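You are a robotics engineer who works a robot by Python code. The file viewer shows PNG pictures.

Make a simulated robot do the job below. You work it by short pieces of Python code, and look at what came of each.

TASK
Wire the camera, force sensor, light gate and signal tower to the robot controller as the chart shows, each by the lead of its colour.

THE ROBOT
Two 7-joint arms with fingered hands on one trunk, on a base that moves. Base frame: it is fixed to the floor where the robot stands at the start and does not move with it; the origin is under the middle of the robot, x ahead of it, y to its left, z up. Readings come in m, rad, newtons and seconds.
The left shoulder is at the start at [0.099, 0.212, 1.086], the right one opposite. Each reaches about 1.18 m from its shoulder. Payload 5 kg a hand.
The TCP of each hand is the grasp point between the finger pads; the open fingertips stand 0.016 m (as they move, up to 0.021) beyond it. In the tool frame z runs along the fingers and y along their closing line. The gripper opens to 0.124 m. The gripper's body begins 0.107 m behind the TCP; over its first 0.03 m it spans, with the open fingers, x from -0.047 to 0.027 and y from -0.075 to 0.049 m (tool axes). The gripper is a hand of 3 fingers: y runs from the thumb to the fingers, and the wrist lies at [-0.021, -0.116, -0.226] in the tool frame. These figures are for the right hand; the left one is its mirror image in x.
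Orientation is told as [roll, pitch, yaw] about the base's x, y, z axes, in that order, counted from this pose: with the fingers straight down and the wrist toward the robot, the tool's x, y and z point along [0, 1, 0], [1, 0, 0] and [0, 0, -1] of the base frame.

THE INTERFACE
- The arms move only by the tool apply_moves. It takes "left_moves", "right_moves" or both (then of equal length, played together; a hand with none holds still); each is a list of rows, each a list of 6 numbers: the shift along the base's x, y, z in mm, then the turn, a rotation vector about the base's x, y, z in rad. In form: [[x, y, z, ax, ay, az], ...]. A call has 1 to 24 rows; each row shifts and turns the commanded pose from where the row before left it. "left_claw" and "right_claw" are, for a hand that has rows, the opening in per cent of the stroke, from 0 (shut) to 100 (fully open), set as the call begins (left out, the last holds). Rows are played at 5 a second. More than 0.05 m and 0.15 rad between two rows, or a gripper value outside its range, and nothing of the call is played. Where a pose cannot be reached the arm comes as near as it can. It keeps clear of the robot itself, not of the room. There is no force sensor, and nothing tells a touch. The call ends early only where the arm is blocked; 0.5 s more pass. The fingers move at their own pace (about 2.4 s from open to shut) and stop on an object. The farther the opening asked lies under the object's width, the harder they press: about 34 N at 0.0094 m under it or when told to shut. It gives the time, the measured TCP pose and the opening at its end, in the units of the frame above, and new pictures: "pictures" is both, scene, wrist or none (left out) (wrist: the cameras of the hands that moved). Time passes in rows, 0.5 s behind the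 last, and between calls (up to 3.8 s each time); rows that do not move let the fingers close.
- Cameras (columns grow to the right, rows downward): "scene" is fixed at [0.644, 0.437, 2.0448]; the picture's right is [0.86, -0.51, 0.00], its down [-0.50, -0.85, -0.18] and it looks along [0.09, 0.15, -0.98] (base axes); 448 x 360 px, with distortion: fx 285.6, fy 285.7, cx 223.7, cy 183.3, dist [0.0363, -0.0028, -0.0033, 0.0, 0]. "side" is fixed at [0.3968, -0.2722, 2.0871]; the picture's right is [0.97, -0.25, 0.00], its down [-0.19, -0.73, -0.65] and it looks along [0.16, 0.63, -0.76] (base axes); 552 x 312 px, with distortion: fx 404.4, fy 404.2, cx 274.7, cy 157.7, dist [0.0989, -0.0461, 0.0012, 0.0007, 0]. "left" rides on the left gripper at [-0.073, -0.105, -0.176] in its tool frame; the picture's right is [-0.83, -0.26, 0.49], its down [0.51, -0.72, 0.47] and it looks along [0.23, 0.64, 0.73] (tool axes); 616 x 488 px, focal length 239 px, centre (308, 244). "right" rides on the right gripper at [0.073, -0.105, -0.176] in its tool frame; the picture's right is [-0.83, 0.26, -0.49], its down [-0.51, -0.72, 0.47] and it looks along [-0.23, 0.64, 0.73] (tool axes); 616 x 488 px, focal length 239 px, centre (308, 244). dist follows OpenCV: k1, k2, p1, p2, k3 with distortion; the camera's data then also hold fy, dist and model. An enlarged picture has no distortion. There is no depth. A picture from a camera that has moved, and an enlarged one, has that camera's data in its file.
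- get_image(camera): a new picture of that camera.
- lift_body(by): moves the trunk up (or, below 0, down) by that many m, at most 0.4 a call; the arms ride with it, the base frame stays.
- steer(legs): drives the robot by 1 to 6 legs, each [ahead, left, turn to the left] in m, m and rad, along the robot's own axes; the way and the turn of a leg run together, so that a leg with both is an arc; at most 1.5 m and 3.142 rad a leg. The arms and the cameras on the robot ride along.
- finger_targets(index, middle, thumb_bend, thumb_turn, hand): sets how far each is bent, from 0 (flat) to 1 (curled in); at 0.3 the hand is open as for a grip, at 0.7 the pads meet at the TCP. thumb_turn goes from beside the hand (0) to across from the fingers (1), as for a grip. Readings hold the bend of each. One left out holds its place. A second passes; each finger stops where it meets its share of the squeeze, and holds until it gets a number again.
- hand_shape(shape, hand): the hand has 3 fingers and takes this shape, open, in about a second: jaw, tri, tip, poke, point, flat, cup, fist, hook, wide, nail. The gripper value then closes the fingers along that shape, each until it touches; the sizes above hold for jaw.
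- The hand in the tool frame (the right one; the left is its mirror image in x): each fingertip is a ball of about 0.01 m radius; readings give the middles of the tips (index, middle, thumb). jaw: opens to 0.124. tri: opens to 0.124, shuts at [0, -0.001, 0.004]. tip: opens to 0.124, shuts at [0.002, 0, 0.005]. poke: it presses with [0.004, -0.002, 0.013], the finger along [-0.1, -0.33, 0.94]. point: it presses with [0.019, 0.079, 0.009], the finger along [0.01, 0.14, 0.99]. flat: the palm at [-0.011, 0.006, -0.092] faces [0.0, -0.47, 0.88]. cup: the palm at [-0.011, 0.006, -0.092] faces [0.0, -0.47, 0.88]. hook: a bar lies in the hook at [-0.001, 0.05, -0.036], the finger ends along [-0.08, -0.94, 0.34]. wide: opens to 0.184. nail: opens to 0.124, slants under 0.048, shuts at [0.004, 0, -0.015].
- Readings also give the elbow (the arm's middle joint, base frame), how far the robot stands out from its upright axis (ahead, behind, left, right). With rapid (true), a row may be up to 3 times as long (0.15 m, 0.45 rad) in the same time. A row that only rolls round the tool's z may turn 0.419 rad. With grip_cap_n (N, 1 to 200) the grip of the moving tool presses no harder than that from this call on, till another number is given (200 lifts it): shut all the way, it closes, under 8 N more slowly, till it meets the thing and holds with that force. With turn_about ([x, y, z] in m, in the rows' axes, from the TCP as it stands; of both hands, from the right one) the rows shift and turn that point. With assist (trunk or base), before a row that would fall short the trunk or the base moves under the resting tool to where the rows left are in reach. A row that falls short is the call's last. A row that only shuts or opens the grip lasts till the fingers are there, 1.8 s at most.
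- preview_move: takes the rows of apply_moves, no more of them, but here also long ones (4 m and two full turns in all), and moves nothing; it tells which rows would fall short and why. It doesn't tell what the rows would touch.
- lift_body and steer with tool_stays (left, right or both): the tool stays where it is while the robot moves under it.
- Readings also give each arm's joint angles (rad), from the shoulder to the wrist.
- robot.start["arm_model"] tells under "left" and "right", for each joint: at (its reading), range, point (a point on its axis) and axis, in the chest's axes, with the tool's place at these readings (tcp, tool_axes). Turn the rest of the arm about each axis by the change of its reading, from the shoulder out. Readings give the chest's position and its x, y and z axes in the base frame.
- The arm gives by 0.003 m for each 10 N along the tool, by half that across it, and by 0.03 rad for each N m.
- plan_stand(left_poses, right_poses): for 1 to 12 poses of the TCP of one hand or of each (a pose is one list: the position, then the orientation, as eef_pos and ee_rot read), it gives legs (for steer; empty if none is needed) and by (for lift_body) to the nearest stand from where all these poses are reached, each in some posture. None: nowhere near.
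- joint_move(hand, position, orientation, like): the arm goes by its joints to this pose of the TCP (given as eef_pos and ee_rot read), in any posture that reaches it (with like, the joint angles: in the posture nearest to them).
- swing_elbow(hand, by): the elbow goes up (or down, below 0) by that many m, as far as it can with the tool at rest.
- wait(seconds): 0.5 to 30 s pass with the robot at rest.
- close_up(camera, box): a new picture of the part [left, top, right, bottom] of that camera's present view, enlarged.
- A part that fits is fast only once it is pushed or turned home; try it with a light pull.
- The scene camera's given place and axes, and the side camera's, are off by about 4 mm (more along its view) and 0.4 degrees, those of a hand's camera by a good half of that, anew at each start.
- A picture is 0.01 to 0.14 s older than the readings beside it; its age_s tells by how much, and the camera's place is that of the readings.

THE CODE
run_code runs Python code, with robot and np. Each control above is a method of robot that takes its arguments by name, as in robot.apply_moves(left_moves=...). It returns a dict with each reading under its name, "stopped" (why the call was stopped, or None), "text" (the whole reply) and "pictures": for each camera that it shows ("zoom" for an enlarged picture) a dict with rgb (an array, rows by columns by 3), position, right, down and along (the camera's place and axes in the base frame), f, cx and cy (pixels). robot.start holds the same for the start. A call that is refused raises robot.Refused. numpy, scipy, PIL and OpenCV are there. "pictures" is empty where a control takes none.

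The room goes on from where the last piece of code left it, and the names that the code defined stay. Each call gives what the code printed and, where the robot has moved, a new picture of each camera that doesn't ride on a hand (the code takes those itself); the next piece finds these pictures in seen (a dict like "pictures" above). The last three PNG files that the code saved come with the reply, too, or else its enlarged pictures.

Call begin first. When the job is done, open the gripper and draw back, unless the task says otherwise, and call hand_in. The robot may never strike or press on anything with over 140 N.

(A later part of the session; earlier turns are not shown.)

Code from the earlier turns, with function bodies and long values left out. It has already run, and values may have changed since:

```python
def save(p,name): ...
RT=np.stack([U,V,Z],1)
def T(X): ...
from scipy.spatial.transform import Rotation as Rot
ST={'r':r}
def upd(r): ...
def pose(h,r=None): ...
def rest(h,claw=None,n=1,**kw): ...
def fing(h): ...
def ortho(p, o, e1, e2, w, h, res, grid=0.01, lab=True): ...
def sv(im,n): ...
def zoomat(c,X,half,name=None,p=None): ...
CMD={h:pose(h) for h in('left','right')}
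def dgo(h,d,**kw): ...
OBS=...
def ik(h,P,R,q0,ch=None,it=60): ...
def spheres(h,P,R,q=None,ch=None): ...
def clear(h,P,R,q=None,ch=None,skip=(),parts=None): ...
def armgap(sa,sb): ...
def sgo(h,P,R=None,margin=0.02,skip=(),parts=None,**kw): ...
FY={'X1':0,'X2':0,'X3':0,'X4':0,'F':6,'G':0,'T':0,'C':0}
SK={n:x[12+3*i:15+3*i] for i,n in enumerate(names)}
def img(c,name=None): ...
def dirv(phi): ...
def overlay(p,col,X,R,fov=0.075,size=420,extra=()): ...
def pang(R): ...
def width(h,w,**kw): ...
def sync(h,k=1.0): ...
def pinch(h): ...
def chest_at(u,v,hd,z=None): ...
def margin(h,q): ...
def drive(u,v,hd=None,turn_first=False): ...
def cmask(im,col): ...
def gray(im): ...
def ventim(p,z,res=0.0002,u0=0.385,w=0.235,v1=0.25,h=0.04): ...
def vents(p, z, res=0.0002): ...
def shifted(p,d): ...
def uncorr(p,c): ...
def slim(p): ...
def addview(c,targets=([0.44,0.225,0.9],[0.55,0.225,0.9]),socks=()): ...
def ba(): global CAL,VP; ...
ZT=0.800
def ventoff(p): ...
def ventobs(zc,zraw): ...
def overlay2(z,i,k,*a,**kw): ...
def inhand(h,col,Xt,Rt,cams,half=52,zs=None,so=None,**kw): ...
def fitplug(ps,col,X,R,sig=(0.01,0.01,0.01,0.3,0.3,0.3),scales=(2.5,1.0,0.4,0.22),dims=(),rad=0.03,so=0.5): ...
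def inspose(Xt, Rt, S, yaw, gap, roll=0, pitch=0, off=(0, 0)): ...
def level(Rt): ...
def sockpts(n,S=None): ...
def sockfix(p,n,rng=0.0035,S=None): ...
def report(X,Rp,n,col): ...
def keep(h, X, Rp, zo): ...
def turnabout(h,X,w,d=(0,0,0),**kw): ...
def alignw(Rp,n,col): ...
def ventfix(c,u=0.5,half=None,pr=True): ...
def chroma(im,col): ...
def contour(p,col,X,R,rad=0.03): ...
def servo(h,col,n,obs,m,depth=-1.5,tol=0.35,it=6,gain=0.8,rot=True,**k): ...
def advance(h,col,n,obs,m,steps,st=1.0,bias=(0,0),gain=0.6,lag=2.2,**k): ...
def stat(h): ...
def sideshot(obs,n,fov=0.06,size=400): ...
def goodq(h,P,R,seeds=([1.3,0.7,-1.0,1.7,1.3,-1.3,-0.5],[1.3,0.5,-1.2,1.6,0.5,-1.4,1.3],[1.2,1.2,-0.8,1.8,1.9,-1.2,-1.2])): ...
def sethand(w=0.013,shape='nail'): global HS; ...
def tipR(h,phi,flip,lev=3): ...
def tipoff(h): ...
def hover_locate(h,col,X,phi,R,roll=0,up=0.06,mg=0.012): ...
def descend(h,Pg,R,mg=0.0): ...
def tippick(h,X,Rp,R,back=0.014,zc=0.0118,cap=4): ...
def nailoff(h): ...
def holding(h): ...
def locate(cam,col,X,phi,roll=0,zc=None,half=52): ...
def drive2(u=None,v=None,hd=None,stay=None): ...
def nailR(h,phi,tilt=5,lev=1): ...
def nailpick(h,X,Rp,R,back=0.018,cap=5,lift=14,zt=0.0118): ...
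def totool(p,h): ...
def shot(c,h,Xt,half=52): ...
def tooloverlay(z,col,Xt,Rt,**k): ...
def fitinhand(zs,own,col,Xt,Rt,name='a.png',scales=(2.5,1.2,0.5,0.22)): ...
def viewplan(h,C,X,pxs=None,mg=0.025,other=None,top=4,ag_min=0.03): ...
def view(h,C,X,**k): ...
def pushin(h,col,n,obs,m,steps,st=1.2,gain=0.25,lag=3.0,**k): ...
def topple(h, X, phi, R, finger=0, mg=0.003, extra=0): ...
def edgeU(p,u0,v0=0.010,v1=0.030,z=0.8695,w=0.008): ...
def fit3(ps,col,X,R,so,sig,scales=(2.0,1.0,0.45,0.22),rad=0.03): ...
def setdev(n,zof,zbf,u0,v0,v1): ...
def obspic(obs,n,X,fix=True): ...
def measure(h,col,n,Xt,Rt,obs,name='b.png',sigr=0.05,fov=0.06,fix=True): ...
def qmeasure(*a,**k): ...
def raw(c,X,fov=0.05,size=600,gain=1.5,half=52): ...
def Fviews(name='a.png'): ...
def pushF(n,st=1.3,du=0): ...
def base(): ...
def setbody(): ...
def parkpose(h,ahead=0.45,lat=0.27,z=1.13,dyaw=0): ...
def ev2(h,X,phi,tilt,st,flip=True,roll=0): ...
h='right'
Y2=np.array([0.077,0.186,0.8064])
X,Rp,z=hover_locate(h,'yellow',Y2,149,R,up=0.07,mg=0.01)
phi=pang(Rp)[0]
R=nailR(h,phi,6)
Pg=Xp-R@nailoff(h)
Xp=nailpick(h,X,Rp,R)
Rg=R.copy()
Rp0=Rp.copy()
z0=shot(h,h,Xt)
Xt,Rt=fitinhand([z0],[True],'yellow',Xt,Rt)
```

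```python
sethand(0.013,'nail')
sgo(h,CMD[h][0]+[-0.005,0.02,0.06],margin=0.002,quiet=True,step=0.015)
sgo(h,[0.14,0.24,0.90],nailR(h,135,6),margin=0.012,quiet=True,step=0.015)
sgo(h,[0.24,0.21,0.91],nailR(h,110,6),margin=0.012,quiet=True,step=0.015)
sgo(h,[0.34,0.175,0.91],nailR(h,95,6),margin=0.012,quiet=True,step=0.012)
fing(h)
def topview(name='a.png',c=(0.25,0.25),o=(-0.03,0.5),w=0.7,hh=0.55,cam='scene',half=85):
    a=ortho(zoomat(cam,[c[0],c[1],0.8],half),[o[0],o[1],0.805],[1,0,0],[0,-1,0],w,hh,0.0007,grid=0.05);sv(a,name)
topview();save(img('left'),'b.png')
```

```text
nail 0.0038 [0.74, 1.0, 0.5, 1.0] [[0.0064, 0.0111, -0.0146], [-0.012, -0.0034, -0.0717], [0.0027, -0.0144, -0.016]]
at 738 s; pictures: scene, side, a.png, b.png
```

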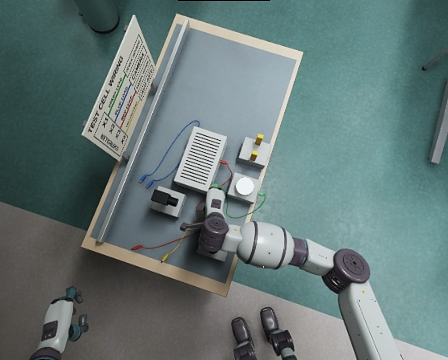

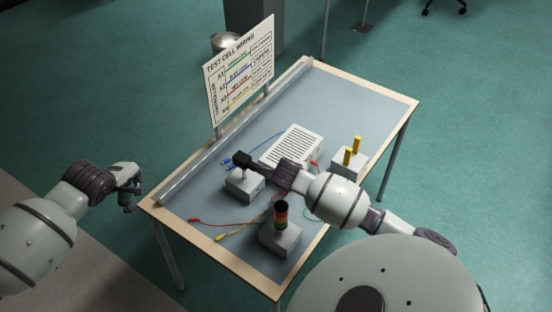

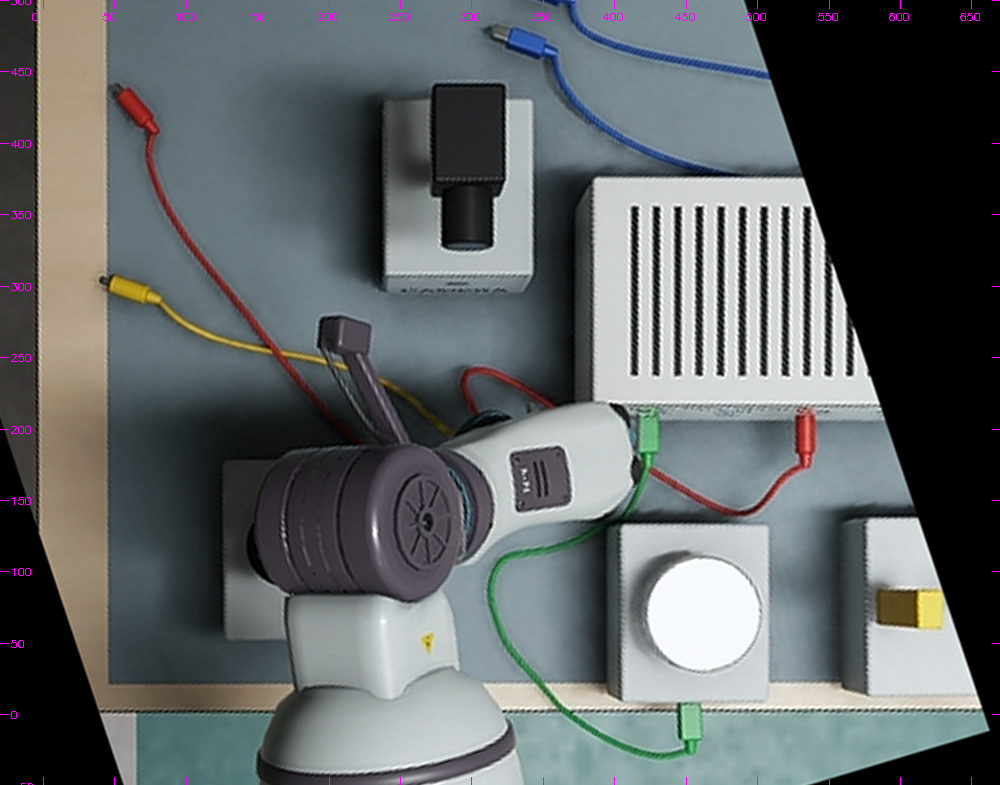

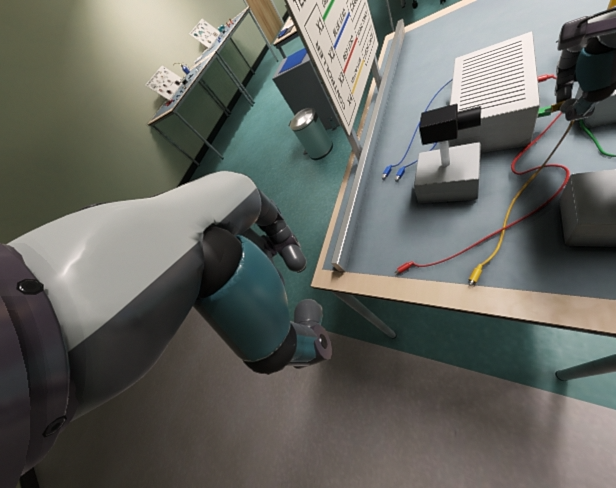

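```python
ims=[]
for u,zz in ((0.42,0.93),(0.50,0.93),(0.58,0.92)):
    sgo(h,[u,0.172,zz],nailR(h,90,6),margin=0.012,quiet=True,step=0.008)
    ims.append(ortho(zoomat('left',[0.2,0.26,0.8],90),[0.03,0.47,0.805],[1,0,0],[0,-1,0],0.38,0.36,0.0009,grid=0.05))
sv(np.hstack(ims),'b.png');fing(h);topview()
```

```text
nail 0.0034 [0.74, 1.0, 0.5, 1.0] [[0.0064, 0.0111, -0.0146], [-0.012, -0.0034, -0.0717], [0.0031, -0.0139, -0.0159]]
at 746 s; pictures: scene, side, b.png, a.png
```

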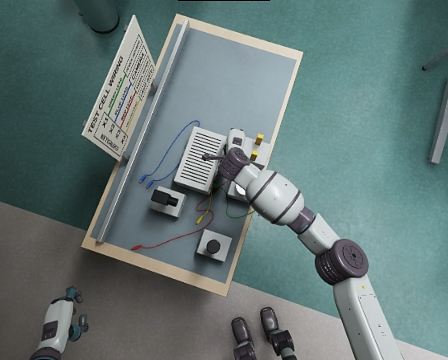

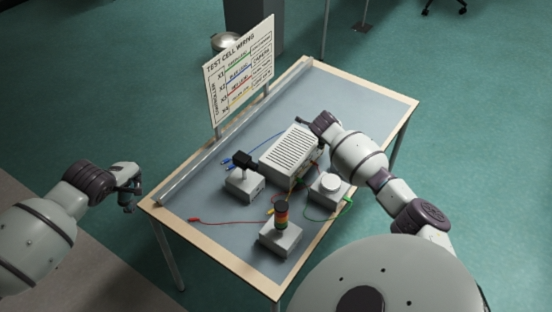

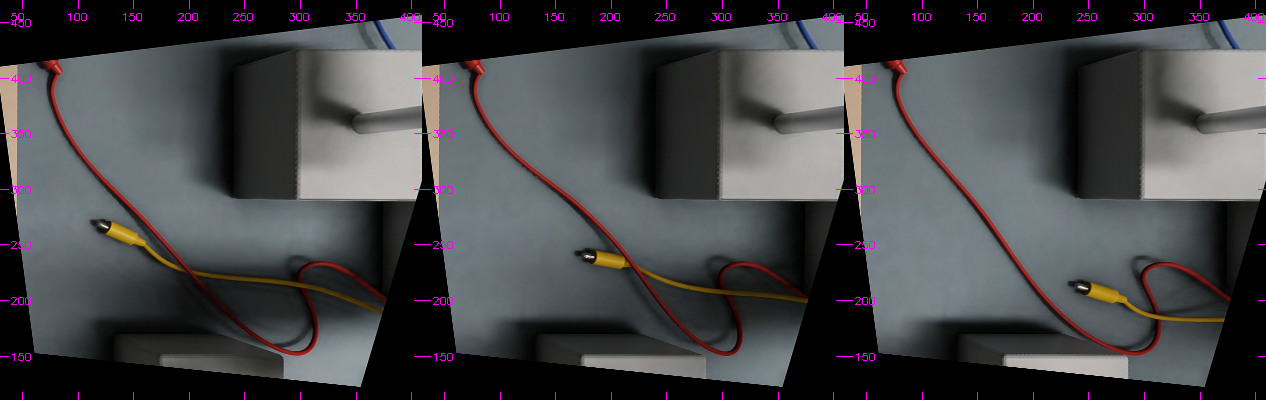

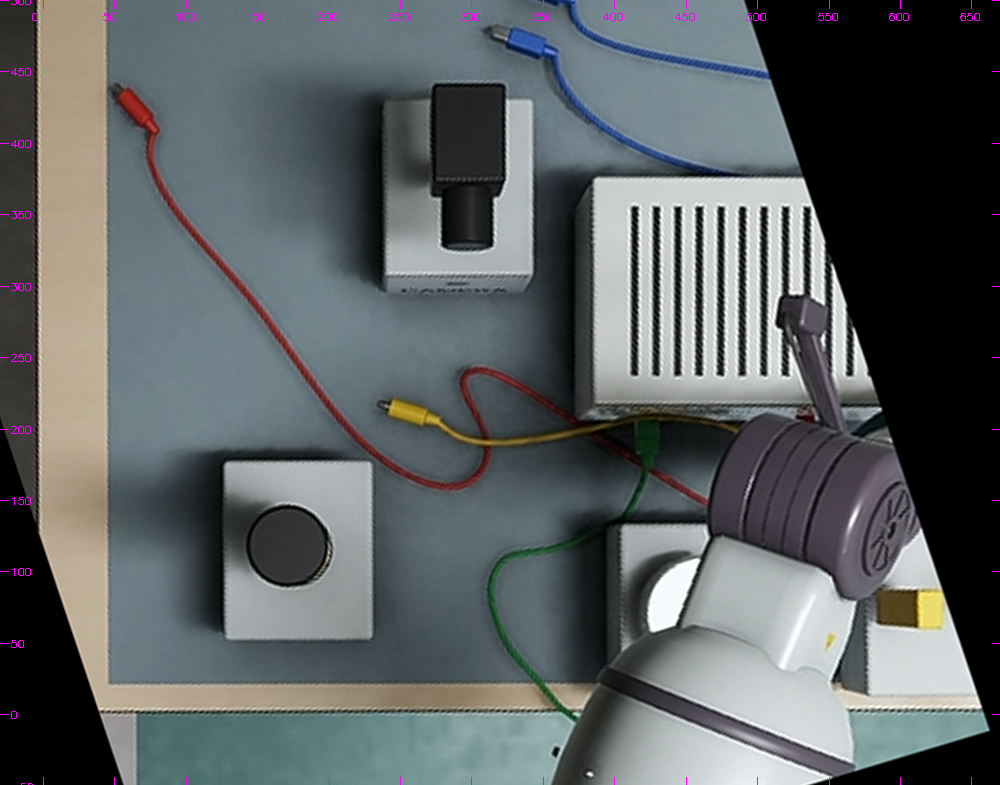

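```python
sethand(0.023,'nail')
b,hd=base()
for X0,phi in (([0.26,0.211,0.81],166),([0.28,0.204,0.81],166)):
    for st in [(b[0],b[1],hd),(0.0,-0.43,50)]:
        print(X0,st,ev2('right',X0,phi,7,st))
sethand(0.013,'nail')
save(img('right'),'a.png');sv(raw('left',[0.5,0.17,0.87],fov=0.3,size=800,half=80),'b.png')
```

```text
[0.26, 0.211, 0.81] (np.float64(-0.28438515622149774), np.float64(-0.31625023781947476), np.float64(36.578386131453925)) [e0 m0.79 c-35 col/cam q7 0.5]
[0.26, 0.211, 0.81] (0.0, -0.43, 50) [e0 m0.66 c-35 col/cam q7 1.1]
[0.28, 0.204, 0.81] (np.float64(-0.28438515622149774), np.float64(-0.31625023781947476), np.float64(36.578386131453925)) [e0 m0.80 c-22 col/cam q7 0.4]
[0.28, 0.204, 0.81] (0.0, -0.43, 50) [e0 m0.69 c-22 col/cam q7 1.1]
at 749 s; pictures: a.png, b.png
```

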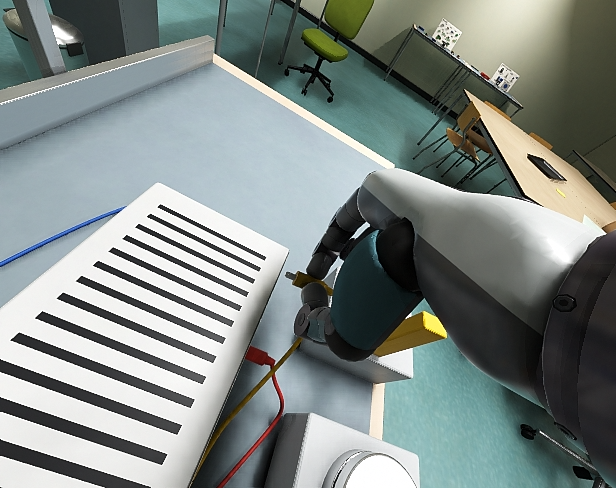

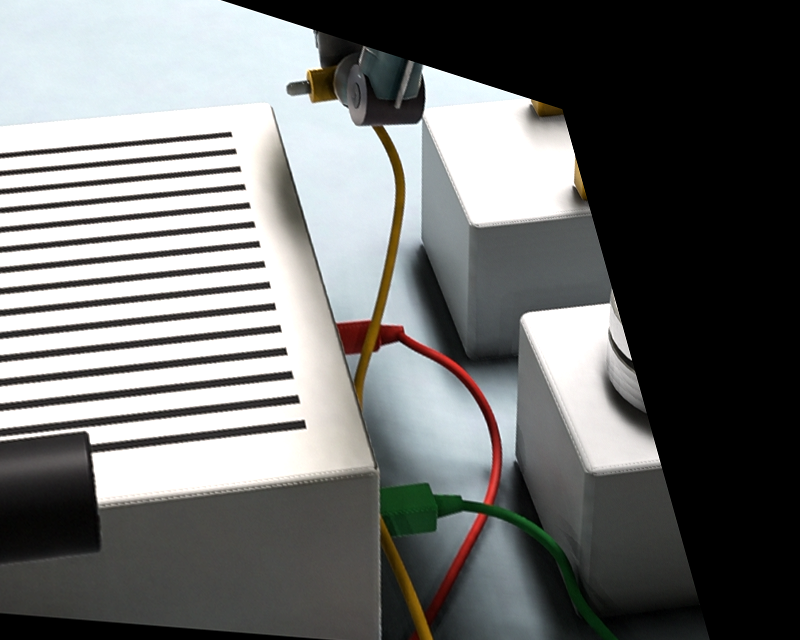

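```python
OBS.pop('body',None)
drive2(-0.15,-0.47,stay='right')
drive2(0.08,-0.45,stay='right')
drive2(hd=44,stay='right')
setbody();fing(h)
for P,phi in (([0.42,0.18,1.10],100),([0.30,0.19,1.24],120),([0.30,0.17,1.34],120),([0.55,0.165,1.34],125),([0.8,0.26,1.34],135),([0.8,0.26,1.22],135)):
    R=nailR(h,phi,6);q,e=ik(h,np.array(P),R,ST['r']['right_joint angles'],it=100);print(P,round(e,4),margin(h,q),q.round(2),clear(h,np.array(P),R,q),armgap(spheres(h,np.array(P),R,q),spheres('left',*CMD['left'],ST['r']['left_joint angles'])))
sv(np.zeros((8,8,3),np.uint8),'a.png')
```

```text
drive None [-0.155  -0.4711  0.    ] 36.9 [0.0298 0.2685 1.1395] [0.5725 0.1784 0.9228] [ 1.44 -0.11 -1.08  0.63  0.3  -1.3   1.42]
drive None [ 0.081  -0.4449  0.    ] 37.0 [0.264  0.2918 1.1399] [0.5704 0.1805 0.9216] [ 1.25 -0.07 -1.18  1.26  0.2  -1.75  1.69]
drive None [ 0.0839 -0.4454  0.    ] 43.9 [0.1723 0.308  1.1392] [0.5708 0.1809 0.9219] [ 1.22  0.06 -1.12  1.35  0.19 -1.81  1.72]
nail 0.0034 [0.74, 1.0, 0.5, 1.0] [[0.0064, 0.0111, -0.0146], [-0.012, -0.0034, -0.0717], [0.0031, -0.0139, -0.0159]]
[0.42, 0.18, 1.1] 0.0001 0.010073727664336785 [ 1.59  0.02 -1.36  1.61  0.66 -2.    1.94] (0.0067, 'body', 'upper') (0.096, 'fore', 'cam')
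[0.3, 0.19, 1.24] 0.0 0.010405282147812667 [ 1.76 -0.11 -1.26  1.66  0.81 -2.    1.75] (-0.0054, 'body', 'upper') (0.052, 'cam', 'fore')
[0.3, 0.17, 1.34] 0.0 0.010210932291968122 [ 1.97 -0.08 -1.24  1.64  1.03 -2.    1.78] (-0.0032, 'body', 'upper') (0.092, 'thumb1', 'cam')
[0.55, 0.165, 1.34] 0.0001 0.03855508522203732 [ 1.66  0.1  -0.84  1.56  0.62 -1.97  1.11] (0.0191, 'body', 'upper') (0.309, 'cam', 'cam')
[0.8, 0.26, 1.34] 0.0001 0.43455949771945174 [ 1.88  0.03 -0.86  0.63  0.78 -1.37  0.47] (0.0119, 'body', 'upper') (0.459, 'upper', 'upper')
[0.8, 0.26, 1.22] 0.0 0.5053009859375723 [ 1.71  0.1  -0.92  0.8   0.76 -1.3   0.56] (0.0195, 'body', 'upper') (0.468, 'upper', 'upper')
at 763 s; pictures: scene, side, a.png
```

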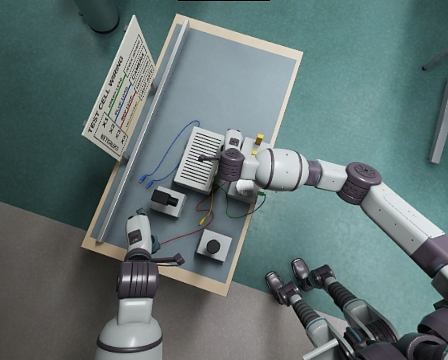

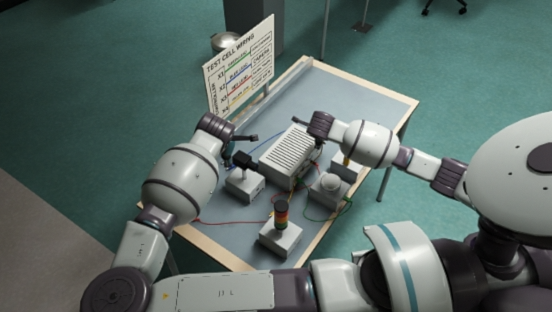

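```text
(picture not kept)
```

```python
OBS.pop('body',None)
sgo('left',[-0.06,0.28,1.14],quiet=True)
def lean(R,hdg,deg): return Rot.from_rotvec(dirv(hdg-90)*np.radians(deg)).as_matrix()@R
Rl=lean(nailR(h,115,6),90,25);print(Rl[:,2])
sgo(h,[0.50,0.18,1.04],lean(nailR(h,100,6),90,10),step=0.015,margin=0.012)
sgo(h,[0.38,0.18,1.16],Rl,step=0.015)
sgo(h,[0.31,0.19,1.22],Rl,step=0.01)
sgo(h,[0.31,0.18,1.33],Rl,step=0.01,settle=5)
fing(h);save(img('left'),'a.png')
```

```text
[-0.0284  0.5127 -0.8581]
right at [0.4997 0.1788 1.0409] err mm [-0.3 -1.2  0.9] rot deg [-0.15 -0.06 -0.15] w 0.0034 q [ 1.25  0.1  -1.09  1.67  0.2  -1.86  1.71]
right at [0.38   0.1798 1.16  ] err mm [-0.  -0.2  0. ] rot deg [-0.05  0.14 -0.03] w 0.0034 q [ 1.3   0.06 -1.12  1.94  0.14 -1.83  1.72]
right at [0.3087 0.1897 1.222 ] err mm [-1.3 -0.3  2. ] rot deg [-0.02 -0.09 -0.21] w 0.0034 q [ 1.46 -0.05 -1.18  1.91  0.25 -1.95  1.84]
right at [0.3095 0.1811 1.3304] err mm [-0.5  1.1  0.4] rot deg [ 0.04 -0.07 -0.09] w 0.0034 q [ 1.87  0.02 -1.27  1.89  0.68 -1.89  2.07]
nail 0.0034 [0.74, 1.0, 0.5, 1.0] [[0.0064, 0.0111, -0.0146], [-0.012, -0.0034, -0.0717], [0.0031, -0.0139, -0.0159]]
at 776 s; pictures: scene, side, a.png
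```

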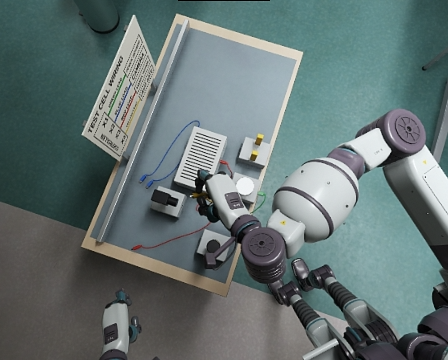

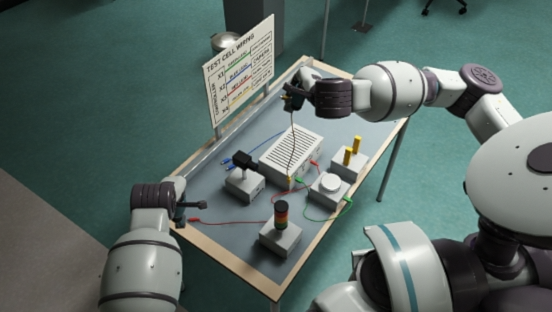

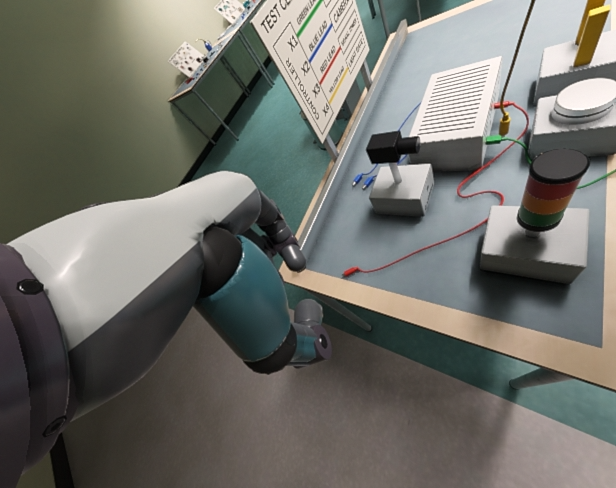

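```python
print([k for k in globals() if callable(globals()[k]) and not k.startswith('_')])
def rayT(p,u,v):
    d=np.array(p['along'])+np.array(p['right'])*(u-p['cx'])/p['f']+np.array(p['down'])*(v-p['cy'])/p['f'];d=RT.T@d;return T(p['position']),d/np.linalg.norm(d)
def tri2(rs):
    A=sum(np.eye(3)-np.outer(d,d) for o,d in rs);b=sum((np.eye(3)-np.outer(d,d))@o for o,d in rs);return np.linalg.solve(A,b)
print(tri2([rayT(img('left'),504,136),rayT(img('side'),289,183)]))
Rl=lean(nailR(h,120,6),70,20)
sgo(h,[0.55,0.17,1.35],Rl,step=0.008)
sgo(h,[0.70,0.19,1.35],Rl,step=0.008)
sgo(h,[0.79,0.26,1.30],lean(nailR(h,130,6),60,15),step=0.006,settle=8)
fing(h);sv(raw('side',[0.8,0.26,1.0],fov=0.7,size=800,half=150,gain=1.1),'a.png')
```

```text
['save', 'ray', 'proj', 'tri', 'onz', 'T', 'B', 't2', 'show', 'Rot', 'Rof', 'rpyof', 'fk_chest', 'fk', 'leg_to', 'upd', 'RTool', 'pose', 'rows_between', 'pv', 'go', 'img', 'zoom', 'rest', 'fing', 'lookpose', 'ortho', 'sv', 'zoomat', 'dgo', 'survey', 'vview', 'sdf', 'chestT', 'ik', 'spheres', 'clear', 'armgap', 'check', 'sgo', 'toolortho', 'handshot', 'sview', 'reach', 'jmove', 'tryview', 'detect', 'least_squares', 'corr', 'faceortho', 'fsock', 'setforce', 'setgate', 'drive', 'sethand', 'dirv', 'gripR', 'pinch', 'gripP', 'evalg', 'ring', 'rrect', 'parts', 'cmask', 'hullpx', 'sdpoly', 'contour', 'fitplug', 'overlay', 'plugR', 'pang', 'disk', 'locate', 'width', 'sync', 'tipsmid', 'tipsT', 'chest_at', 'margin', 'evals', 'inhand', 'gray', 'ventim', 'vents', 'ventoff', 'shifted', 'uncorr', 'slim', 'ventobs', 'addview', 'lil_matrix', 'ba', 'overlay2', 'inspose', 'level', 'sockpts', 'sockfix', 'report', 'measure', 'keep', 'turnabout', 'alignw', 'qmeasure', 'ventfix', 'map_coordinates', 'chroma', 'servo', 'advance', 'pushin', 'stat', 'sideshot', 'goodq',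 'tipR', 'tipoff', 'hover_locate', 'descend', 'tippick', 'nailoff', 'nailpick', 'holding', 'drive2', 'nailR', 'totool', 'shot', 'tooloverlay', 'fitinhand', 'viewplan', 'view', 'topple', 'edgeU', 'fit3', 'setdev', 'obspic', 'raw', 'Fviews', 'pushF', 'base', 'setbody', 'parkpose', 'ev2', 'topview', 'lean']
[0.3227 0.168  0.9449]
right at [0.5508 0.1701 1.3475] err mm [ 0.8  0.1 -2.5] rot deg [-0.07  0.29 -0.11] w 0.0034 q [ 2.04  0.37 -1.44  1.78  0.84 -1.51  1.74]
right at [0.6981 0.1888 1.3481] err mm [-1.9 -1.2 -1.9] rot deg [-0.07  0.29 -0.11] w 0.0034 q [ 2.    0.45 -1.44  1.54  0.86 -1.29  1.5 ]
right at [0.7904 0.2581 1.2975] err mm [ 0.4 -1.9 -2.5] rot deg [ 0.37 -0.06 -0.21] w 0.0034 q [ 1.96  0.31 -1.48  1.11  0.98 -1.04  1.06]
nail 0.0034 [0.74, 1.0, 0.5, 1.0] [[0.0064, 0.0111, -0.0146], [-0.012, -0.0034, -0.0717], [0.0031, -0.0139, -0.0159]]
at 794 s; pictures: scene, side, a.png
```

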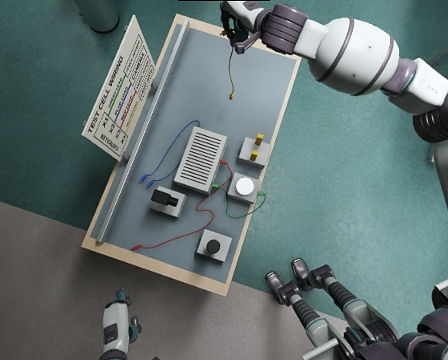

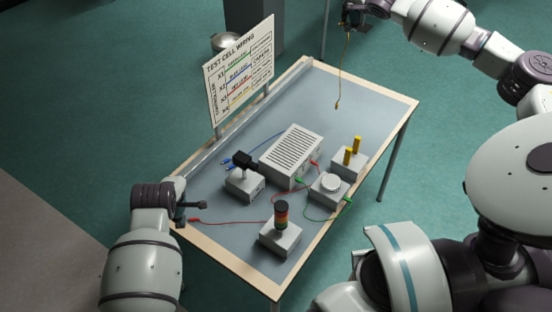

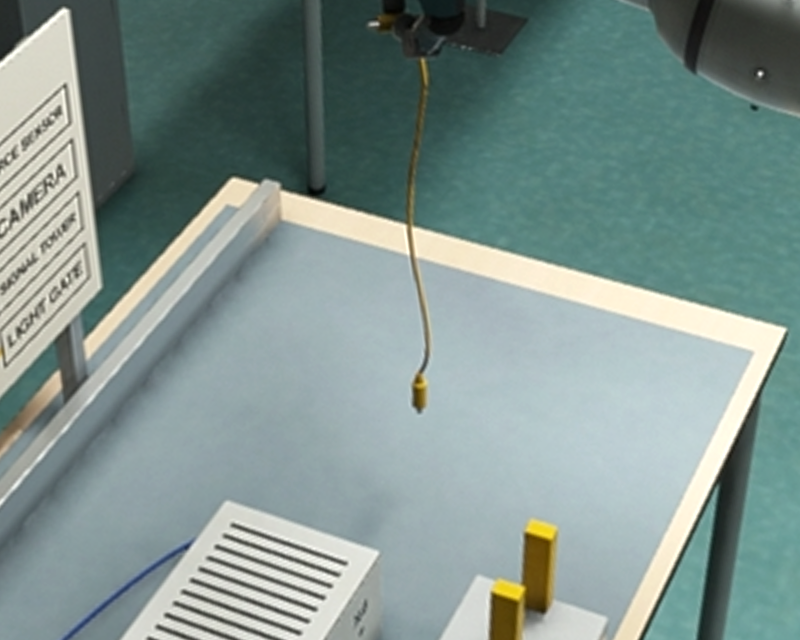

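```python
Rl=lean(nailR(h,125,6),60,8)
sgo(h,[0.79,0.29,1.20],Rl,step=0.008,settle=4,quiet=True)
sgo(h,[0.78,0.275,1.183],Rl,step=0.004,quiet=True)
sgo(h,[0.74,0.21,1.14],nailR(h,120,6),step=0.006,quiet=True)
a=raw('side',[0.78,0.26,0.9],fov=0.5,size=500,half=150,gain=1.1)
sgo(h,[0.68,0.17,1.03],nailR(h,105,6),step=0.008,quiet=True)
b=raw('side',[0.78,0.26,0.9],fov=0.5,size=500,half=150,gain=1.1)
sgo(h,[0.60,0.175,0.95],nailR(h,92,6),step=0.008,margin=0.012)
sv(np.hstack([a,b,raw('side',[0.78,0.26,0.9],fov=0.5,size=500,half=150,gain=1.1)]),'b.png')
topview(c=(0.72,0.25),o=(0.45,0.5),w=0.6,hh=0.55)
```

```text
right at [0.5994 0.1753 0.9497] err mm [-0.6  0.3 -0.3] rot deg [-0.04 -0.03 -0.2 ] w 0.0034 q [ 1.64  0.18 -1.67  1.38  0.76 -1.59  2.04]
at 812 s; pictures: scene, side, b.png, a.png
```

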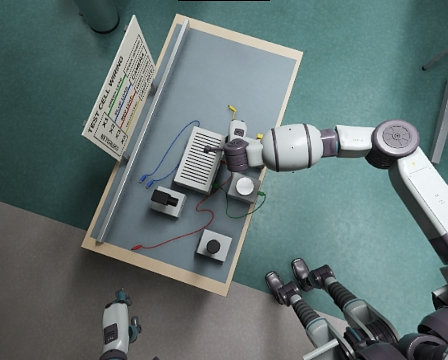

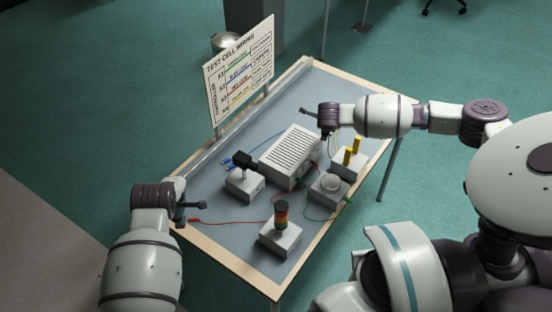

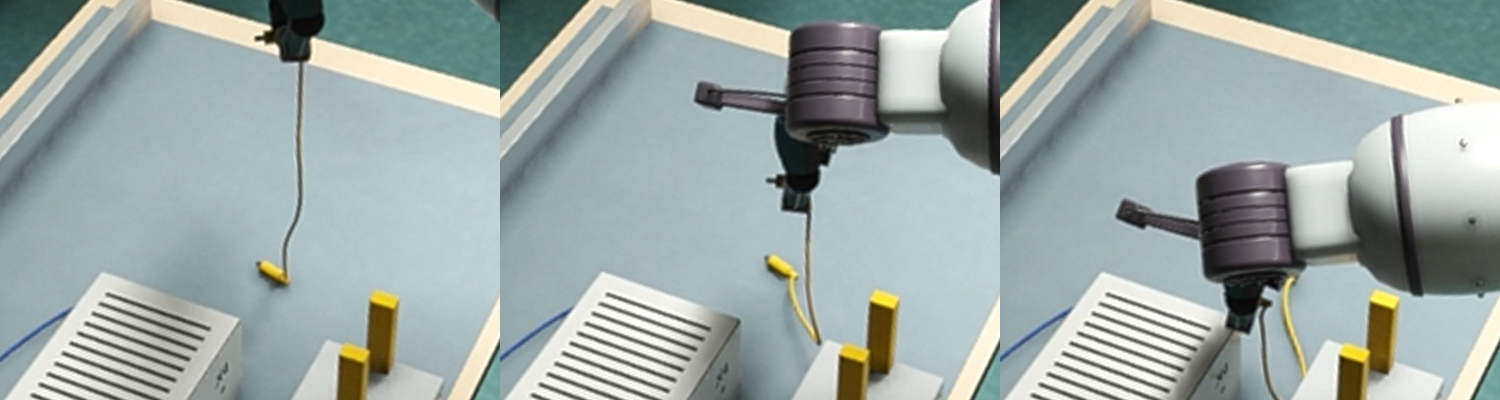

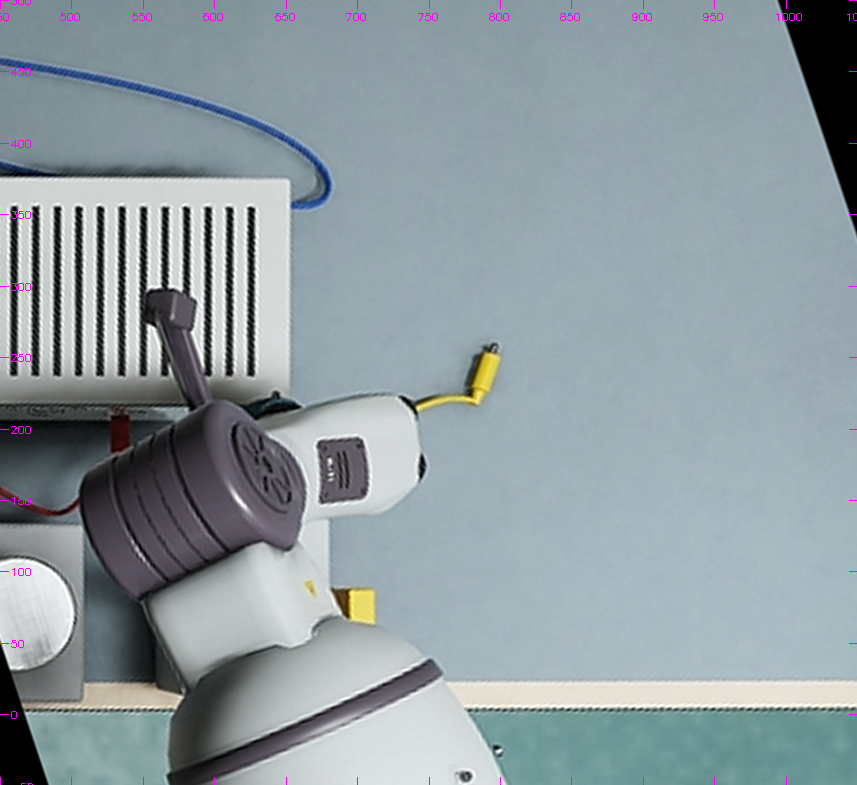

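```python
rest(h,0,3,grip_cap_n=16);fing(h)
n='X4';col='yellow'
OBS['pX3']=('box',[0.529,0.182,0.845],[0.006,0.018,0.006],0);OBS['pX1']=('box',[0.4207,0.183,0.845],[0.0077,0.018,0.006],0);OBS['pF']=('box',[0.447,-0.01,0.845],[0.0077,0.018,0.006],0)
for ro in (0,8,14):
    P,R=inspose(Xt,level(Rt),SK[n],FY[n],0.0,roll=ro);q,e=ik(h,P,R,ST['r']['right_joint angles']);print(ro,clear(h,P,R,q),clear(h,P,R,q,skip=('pX3',)),margin(h,q),q.round(2))
P,R=inspose(Xt,level(Rt),SK[n],FY[n],0.0,roll=10);q,e=ik(h,P,R,ST['r']['right_joint angles']);oth=spheres(h,P,R,q)
for C in ([0.2,0.19,1.06],[0.22,0.2,1.03],[0.15,0.19,1.05],[0.25,0.19,1.05],[0.2,0.21,1.0]):
    pl=viewplan('left',C,SK[n],other=oth,top=2);print(C,[(round(p[0],2),p[1],p[2],p[6],p[7]) for p in pl])
sv(np.zeros((8,8,3),np.uint8),'a.png')
```

```text
nail 0.0027 [0.74, 1.0, 0.5, 1.0] [[0.0068, 0.0109, -0.0143], [-0.012, -0.0034, -0.0717], [0.0031, -0.0139, -0.0159]]
0 (-0.0076, 'pX3', 'thumb1') (0.0029, 'ctl', 'idx1') 0.52277804672559 [ 1.5   0.12 -1.73  1.25  0.66 -1.47  2.17]
8 (-0.0019, 'pX3', 'thumb1') (0.0029, 'ctl', 'idx1') 0.5524057095516851 [ 1.49  0.15 -1.66  1.23  0.76 -1.41  2.1 ]
14 (0.0027, 'pX3', 'thumb1') (0.0029, 'ctl', 'idx1') 0.5698243429315937 [ 1.48  0.17 -1.61  1.21  0.84 -1.38  2.04]
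[0.2, 0.19, 1.06] [(np.float64(0.82), (316, 110), 100, (0.047, 'col', 'cam'), (0.077, 'idx2', 'cam')), (np.float64(0.71), (416, 330), 60, (0.048, 'col', 'cam'), (0.047, 'idx1', 'fore'))]
[0.22, 0.2, 1.03] [(np.float64(0.84), (316, 110), 100, (0.0353, 'camhead', 'thumb1'), (0.063, 'idx2', 'cam')), (np.float64(0.64), (396, 150), 100, (0.05, 'col', 'cam'), (0.038, 'idx2', 'cam'))]
[0.15, 0.19, 1.05] [(np.float64(0.72), (316, 110), 100, (0.0343, 'camhead', 'tips'), (0.122, 'idx2', 'cam')), (np.float64(0.53), (396, 150), 80, (0.0265, 'camhead', 'thumb1'), (0.118, 'idx2', 'cam'))]
[0.25, 0.19, 1.05] [(np.float64(0.89), (316, 110), 100, (0.0566, 'camhead', 'thumb3'), (0.038, 'mid', 'cam')), (np.float64(0.59), (496, 180), 60, (0.0307, 'camhead', 'thumb3'), (0.067, 'idx3', 'cam'))]
[0.2, 0.21, 1.0] [(np.float64(0.57), (396, 150), 100, (0.0267, 'camhead', 'thumb3'), (0.062, 'idx2', 'cam')), (np.float64(0.25), (416, 330), 100, (0.0581, 'col', 'cam'), (0.032, 'mid', 'fore'))]
at 813 s; pictures: scene, side, a.png
```

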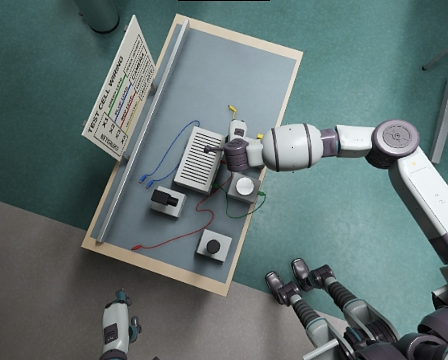

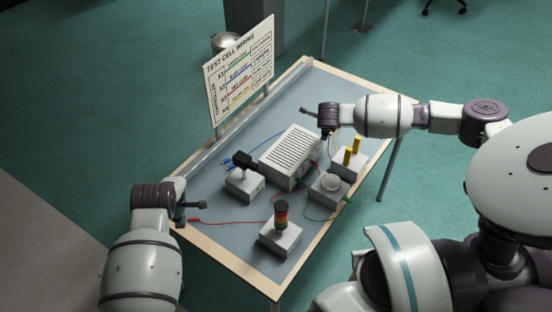

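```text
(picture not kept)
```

```python
P,R=inspose(Xt,level(Rt),SK[n],FY[n],0.0,roll=14);q,e=ik(h,P,R,ST['r']['right_joint angles']);oth=spheres(h,P,R,q)
P,R=inspose(Xt,level(Rt),SK[n],FY[n],0.015,roll=14);print(clear(h,P,R,q),clear(h,P,R,q,skip=('pX3',)))
sgo(h,P+[0,0,0.07],R,margin=0.005,step=0.01)
sethand(0.03,'nail');print(view('left',[0.215,0.195,1.04],SK[n],other=oth));sethand(0.013,'nail')
sv(np.hstack([raw('left',SK[n]+[0,-0.02,0.035],fov=0.2,size=600,half=80),raw(h,pose(h)[0]+pose(h)[1]@Xt,fov=0.15,size=600,half=100)]),'a.png')
```

```text
(0.0012, 'gate', 'mid') (0.0012, 'gate', 'mid')
right at [0.582  0.1646 0.9018] err mm [ 0.3 -1.9  0.3] rot deg [ 0.02 -0.08 -0.04] w 0.0018 q [ 1.54  0.24 -1.57  1.36  0.88 -1.48  2.05]
left at [0.3868 0.3247 1.0206] err mm [-0.1  0.6  1.3] rot deg [ 0.08  0.39 -0.3 ] w 0.0318 q [ 1.76  1.18 -1.93  2.02  0.02 -0.63 -0.04]
view (316, 110) 100 (0.0372, 'camhead', 'thumb1') (0.074, 'idx2', 'cam')
True
at 819 s; pictures: scene, side, a.png
```

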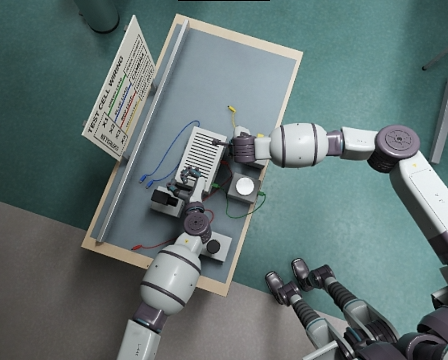

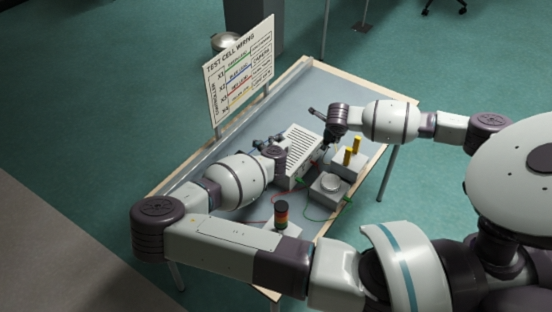

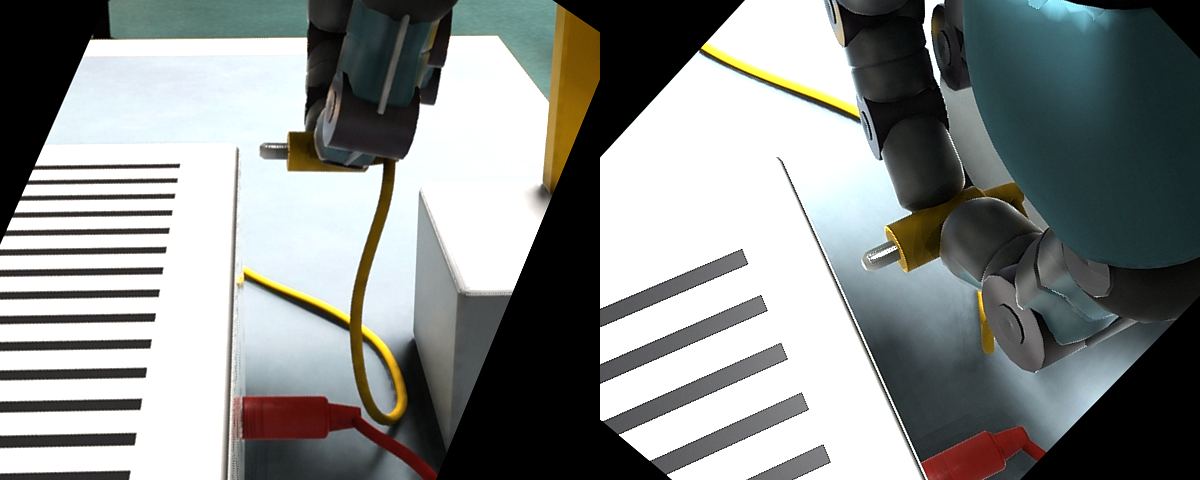

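```python
Xt,Rt=fitinhand([shot(h,h,Xt),shot('left',h,Xt)],[True,False],col,Xt,Rt);Rt=level(Rt)
P,R=inspose(Xt,Rt,SK[n],FY[n],0.013,roll=14);print(clear(h,P,R,ST['r']['right_joint angles']))
sgo(h,P+[0,0,0.05],R,margin=0.002,step=0.005,quiet=True);sync(h)
sgo(h,P+[0,0,0.02],R,margin=0.0,step=0.005,settle=1);sync(h)
sv(np.hstack([raw('left',SK[n]+[0,-0.03,0.025],fov=0.13,size=600,half=60),raw(h,pose(h)[0]+pose(h)[1]@Xt,fov=0.15,size=600,half=100)]),'b.png')
```

```text
[21.4355 -3.1335 -7.5013] (212, 0.53, array([ 0. ,  0. , -0.4,  0.7]))
[[ 0.9868 -0.0605  0.1505]
 [-0.0611 -0.9981 -0.0001]
 [ 0.1502 -0.0091 -0.9886]]
(-0.0002, 'gate', 'mid')
right at [0.5803 0.1668 0.8531] err mm [-1.7  0.3 -1.2] rot deg [ 0.21 -0.35 -0.36] w 0.0021 q [ 1.49  0.19 -1.6   1.28  0.85 -1.45  2.08]
at 822 s; pictures: scene, side, a.png, b.png
```

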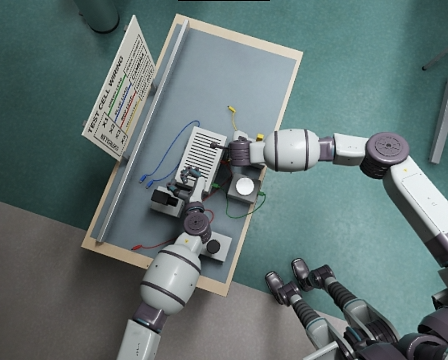

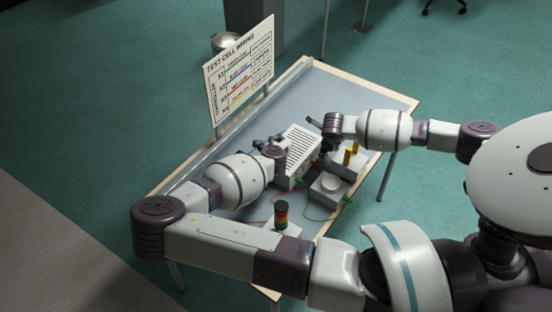

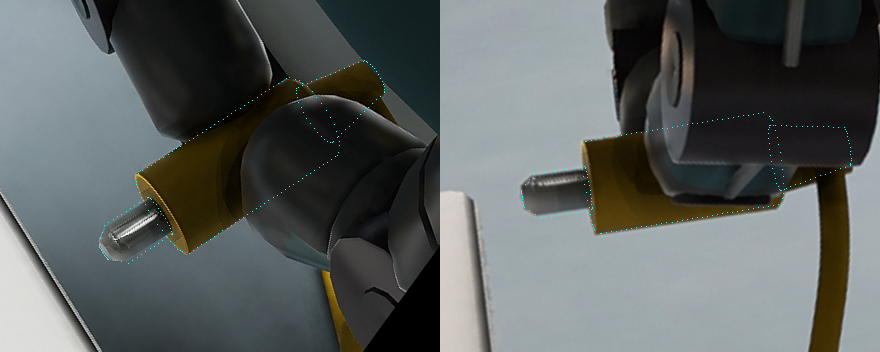

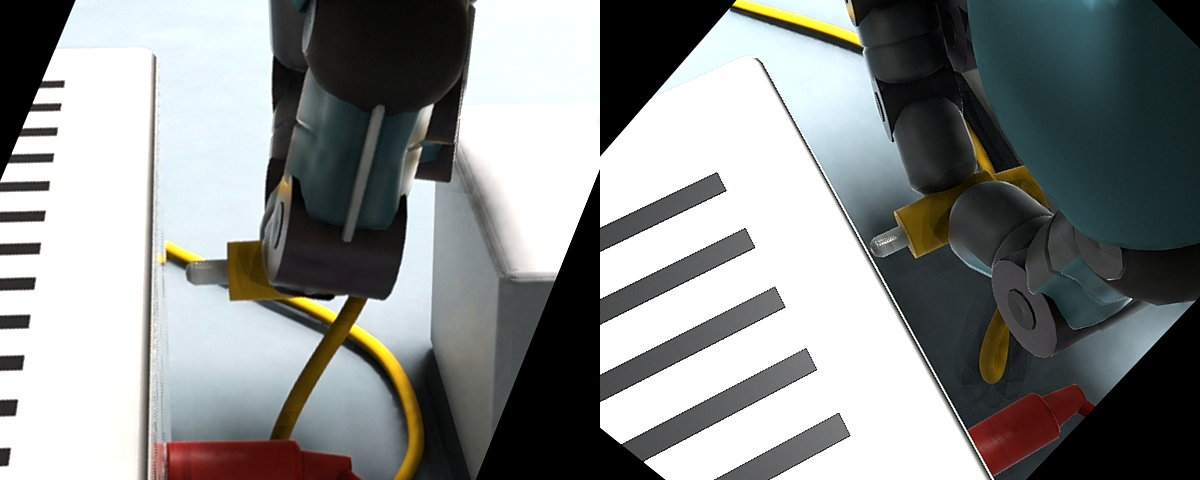

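```python
dgo(h,[1.0,1.5,-10],step=0.003,quiet=True)
m=qmeasure(h,col,n,Xt,Rt,'left')
dgo(h,[0,0,-7],step=0.003,quiet=True)
m=qmeasure(h,col,n,m['Xt'],m['Rt'],'left')
print(((pose(h)[0]-CMD[h][0])*1000).round(1))
sv(np.hstack([raw('left',SK[n]+[0,-0.03,0.025],fov=0.13,size=600,half=60),raw(h,pose(h)[0]+pose(h)[1]@Xt,fov=0.15,size=600,half=100)]),'a.png')
```

```text
X4 tip: side 1.3 up 6.8 depth -2.1 | body: side 1.2 up 6.9 gap 11.1 | yaw/pitch/roll [-1.1 -0.6 13.9] 
X4 tip: side 1.7 up -0.7 depth -3.3 | body: side 1.6 up -0.6 gap 12.3 | yaw/pitch/roll [-1.1 -0.5 13.8] 
[ 0.  -1.7 -0.6]
at 824 s; pictures: scene, side, b.png, a.png
```

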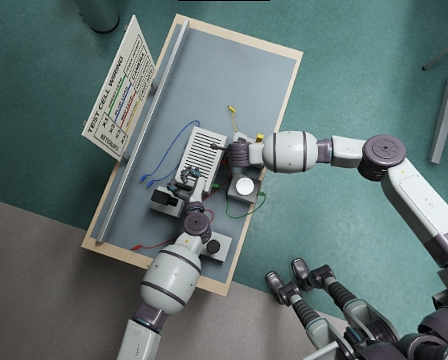

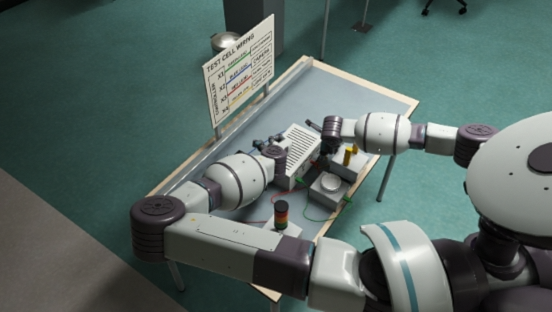

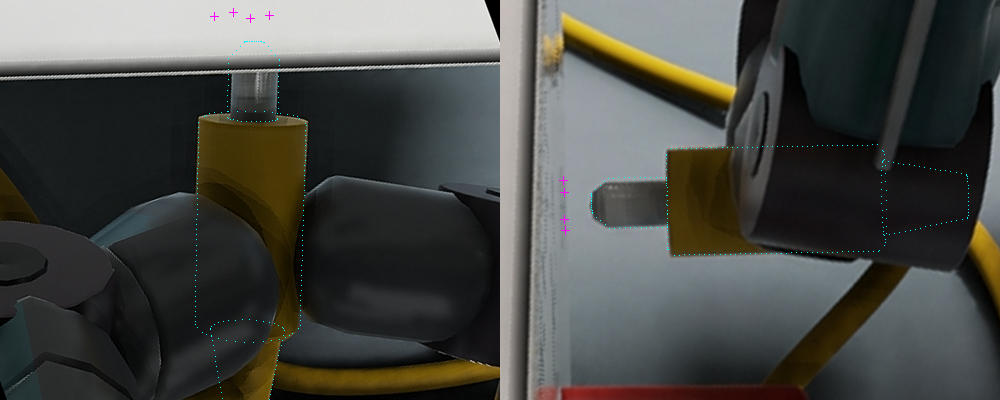

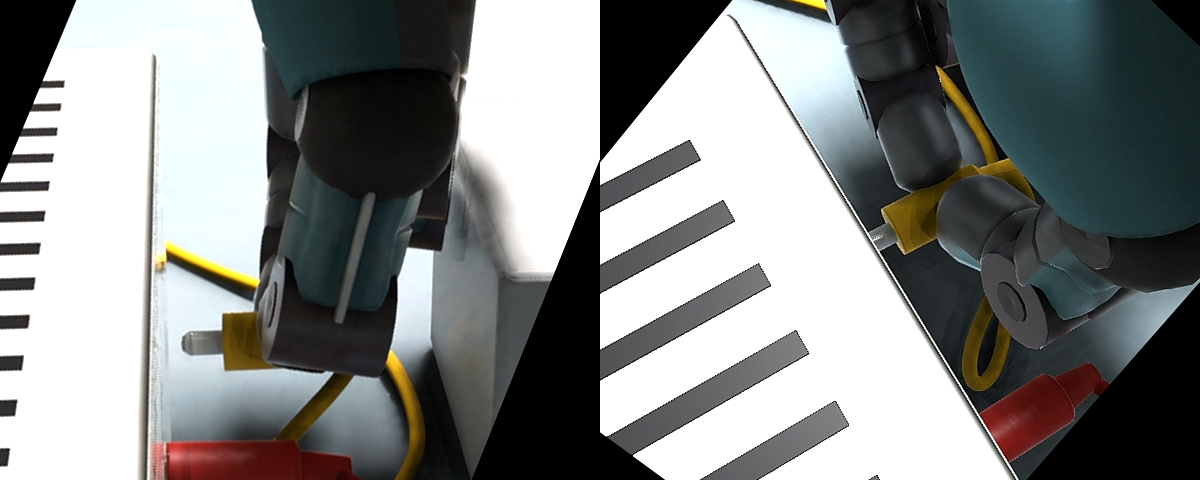

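```python
m=servo(h,col,n,'left',m,depth=-1.8,it=5)
sv(sideshot('left','X3',fov=0.05,size=600),'a.png')
```

```text
X4 tip: side -0.2 up 0.5 depth -1.4 | body: side -0.4 up 0.7 gap 10.4 | yaw/pitch/roll [-1.3 -1.2 13.8] 
X4 tip: side 0.2 up -0.2 depth -1.6 | body: side 0.2 up -0.1 gap 10.6 | yaw/pitch/roll [-0.2 -0.9 13.5] 
aligned
at 825 s; pictures: scene, side, b.png, a.png
```

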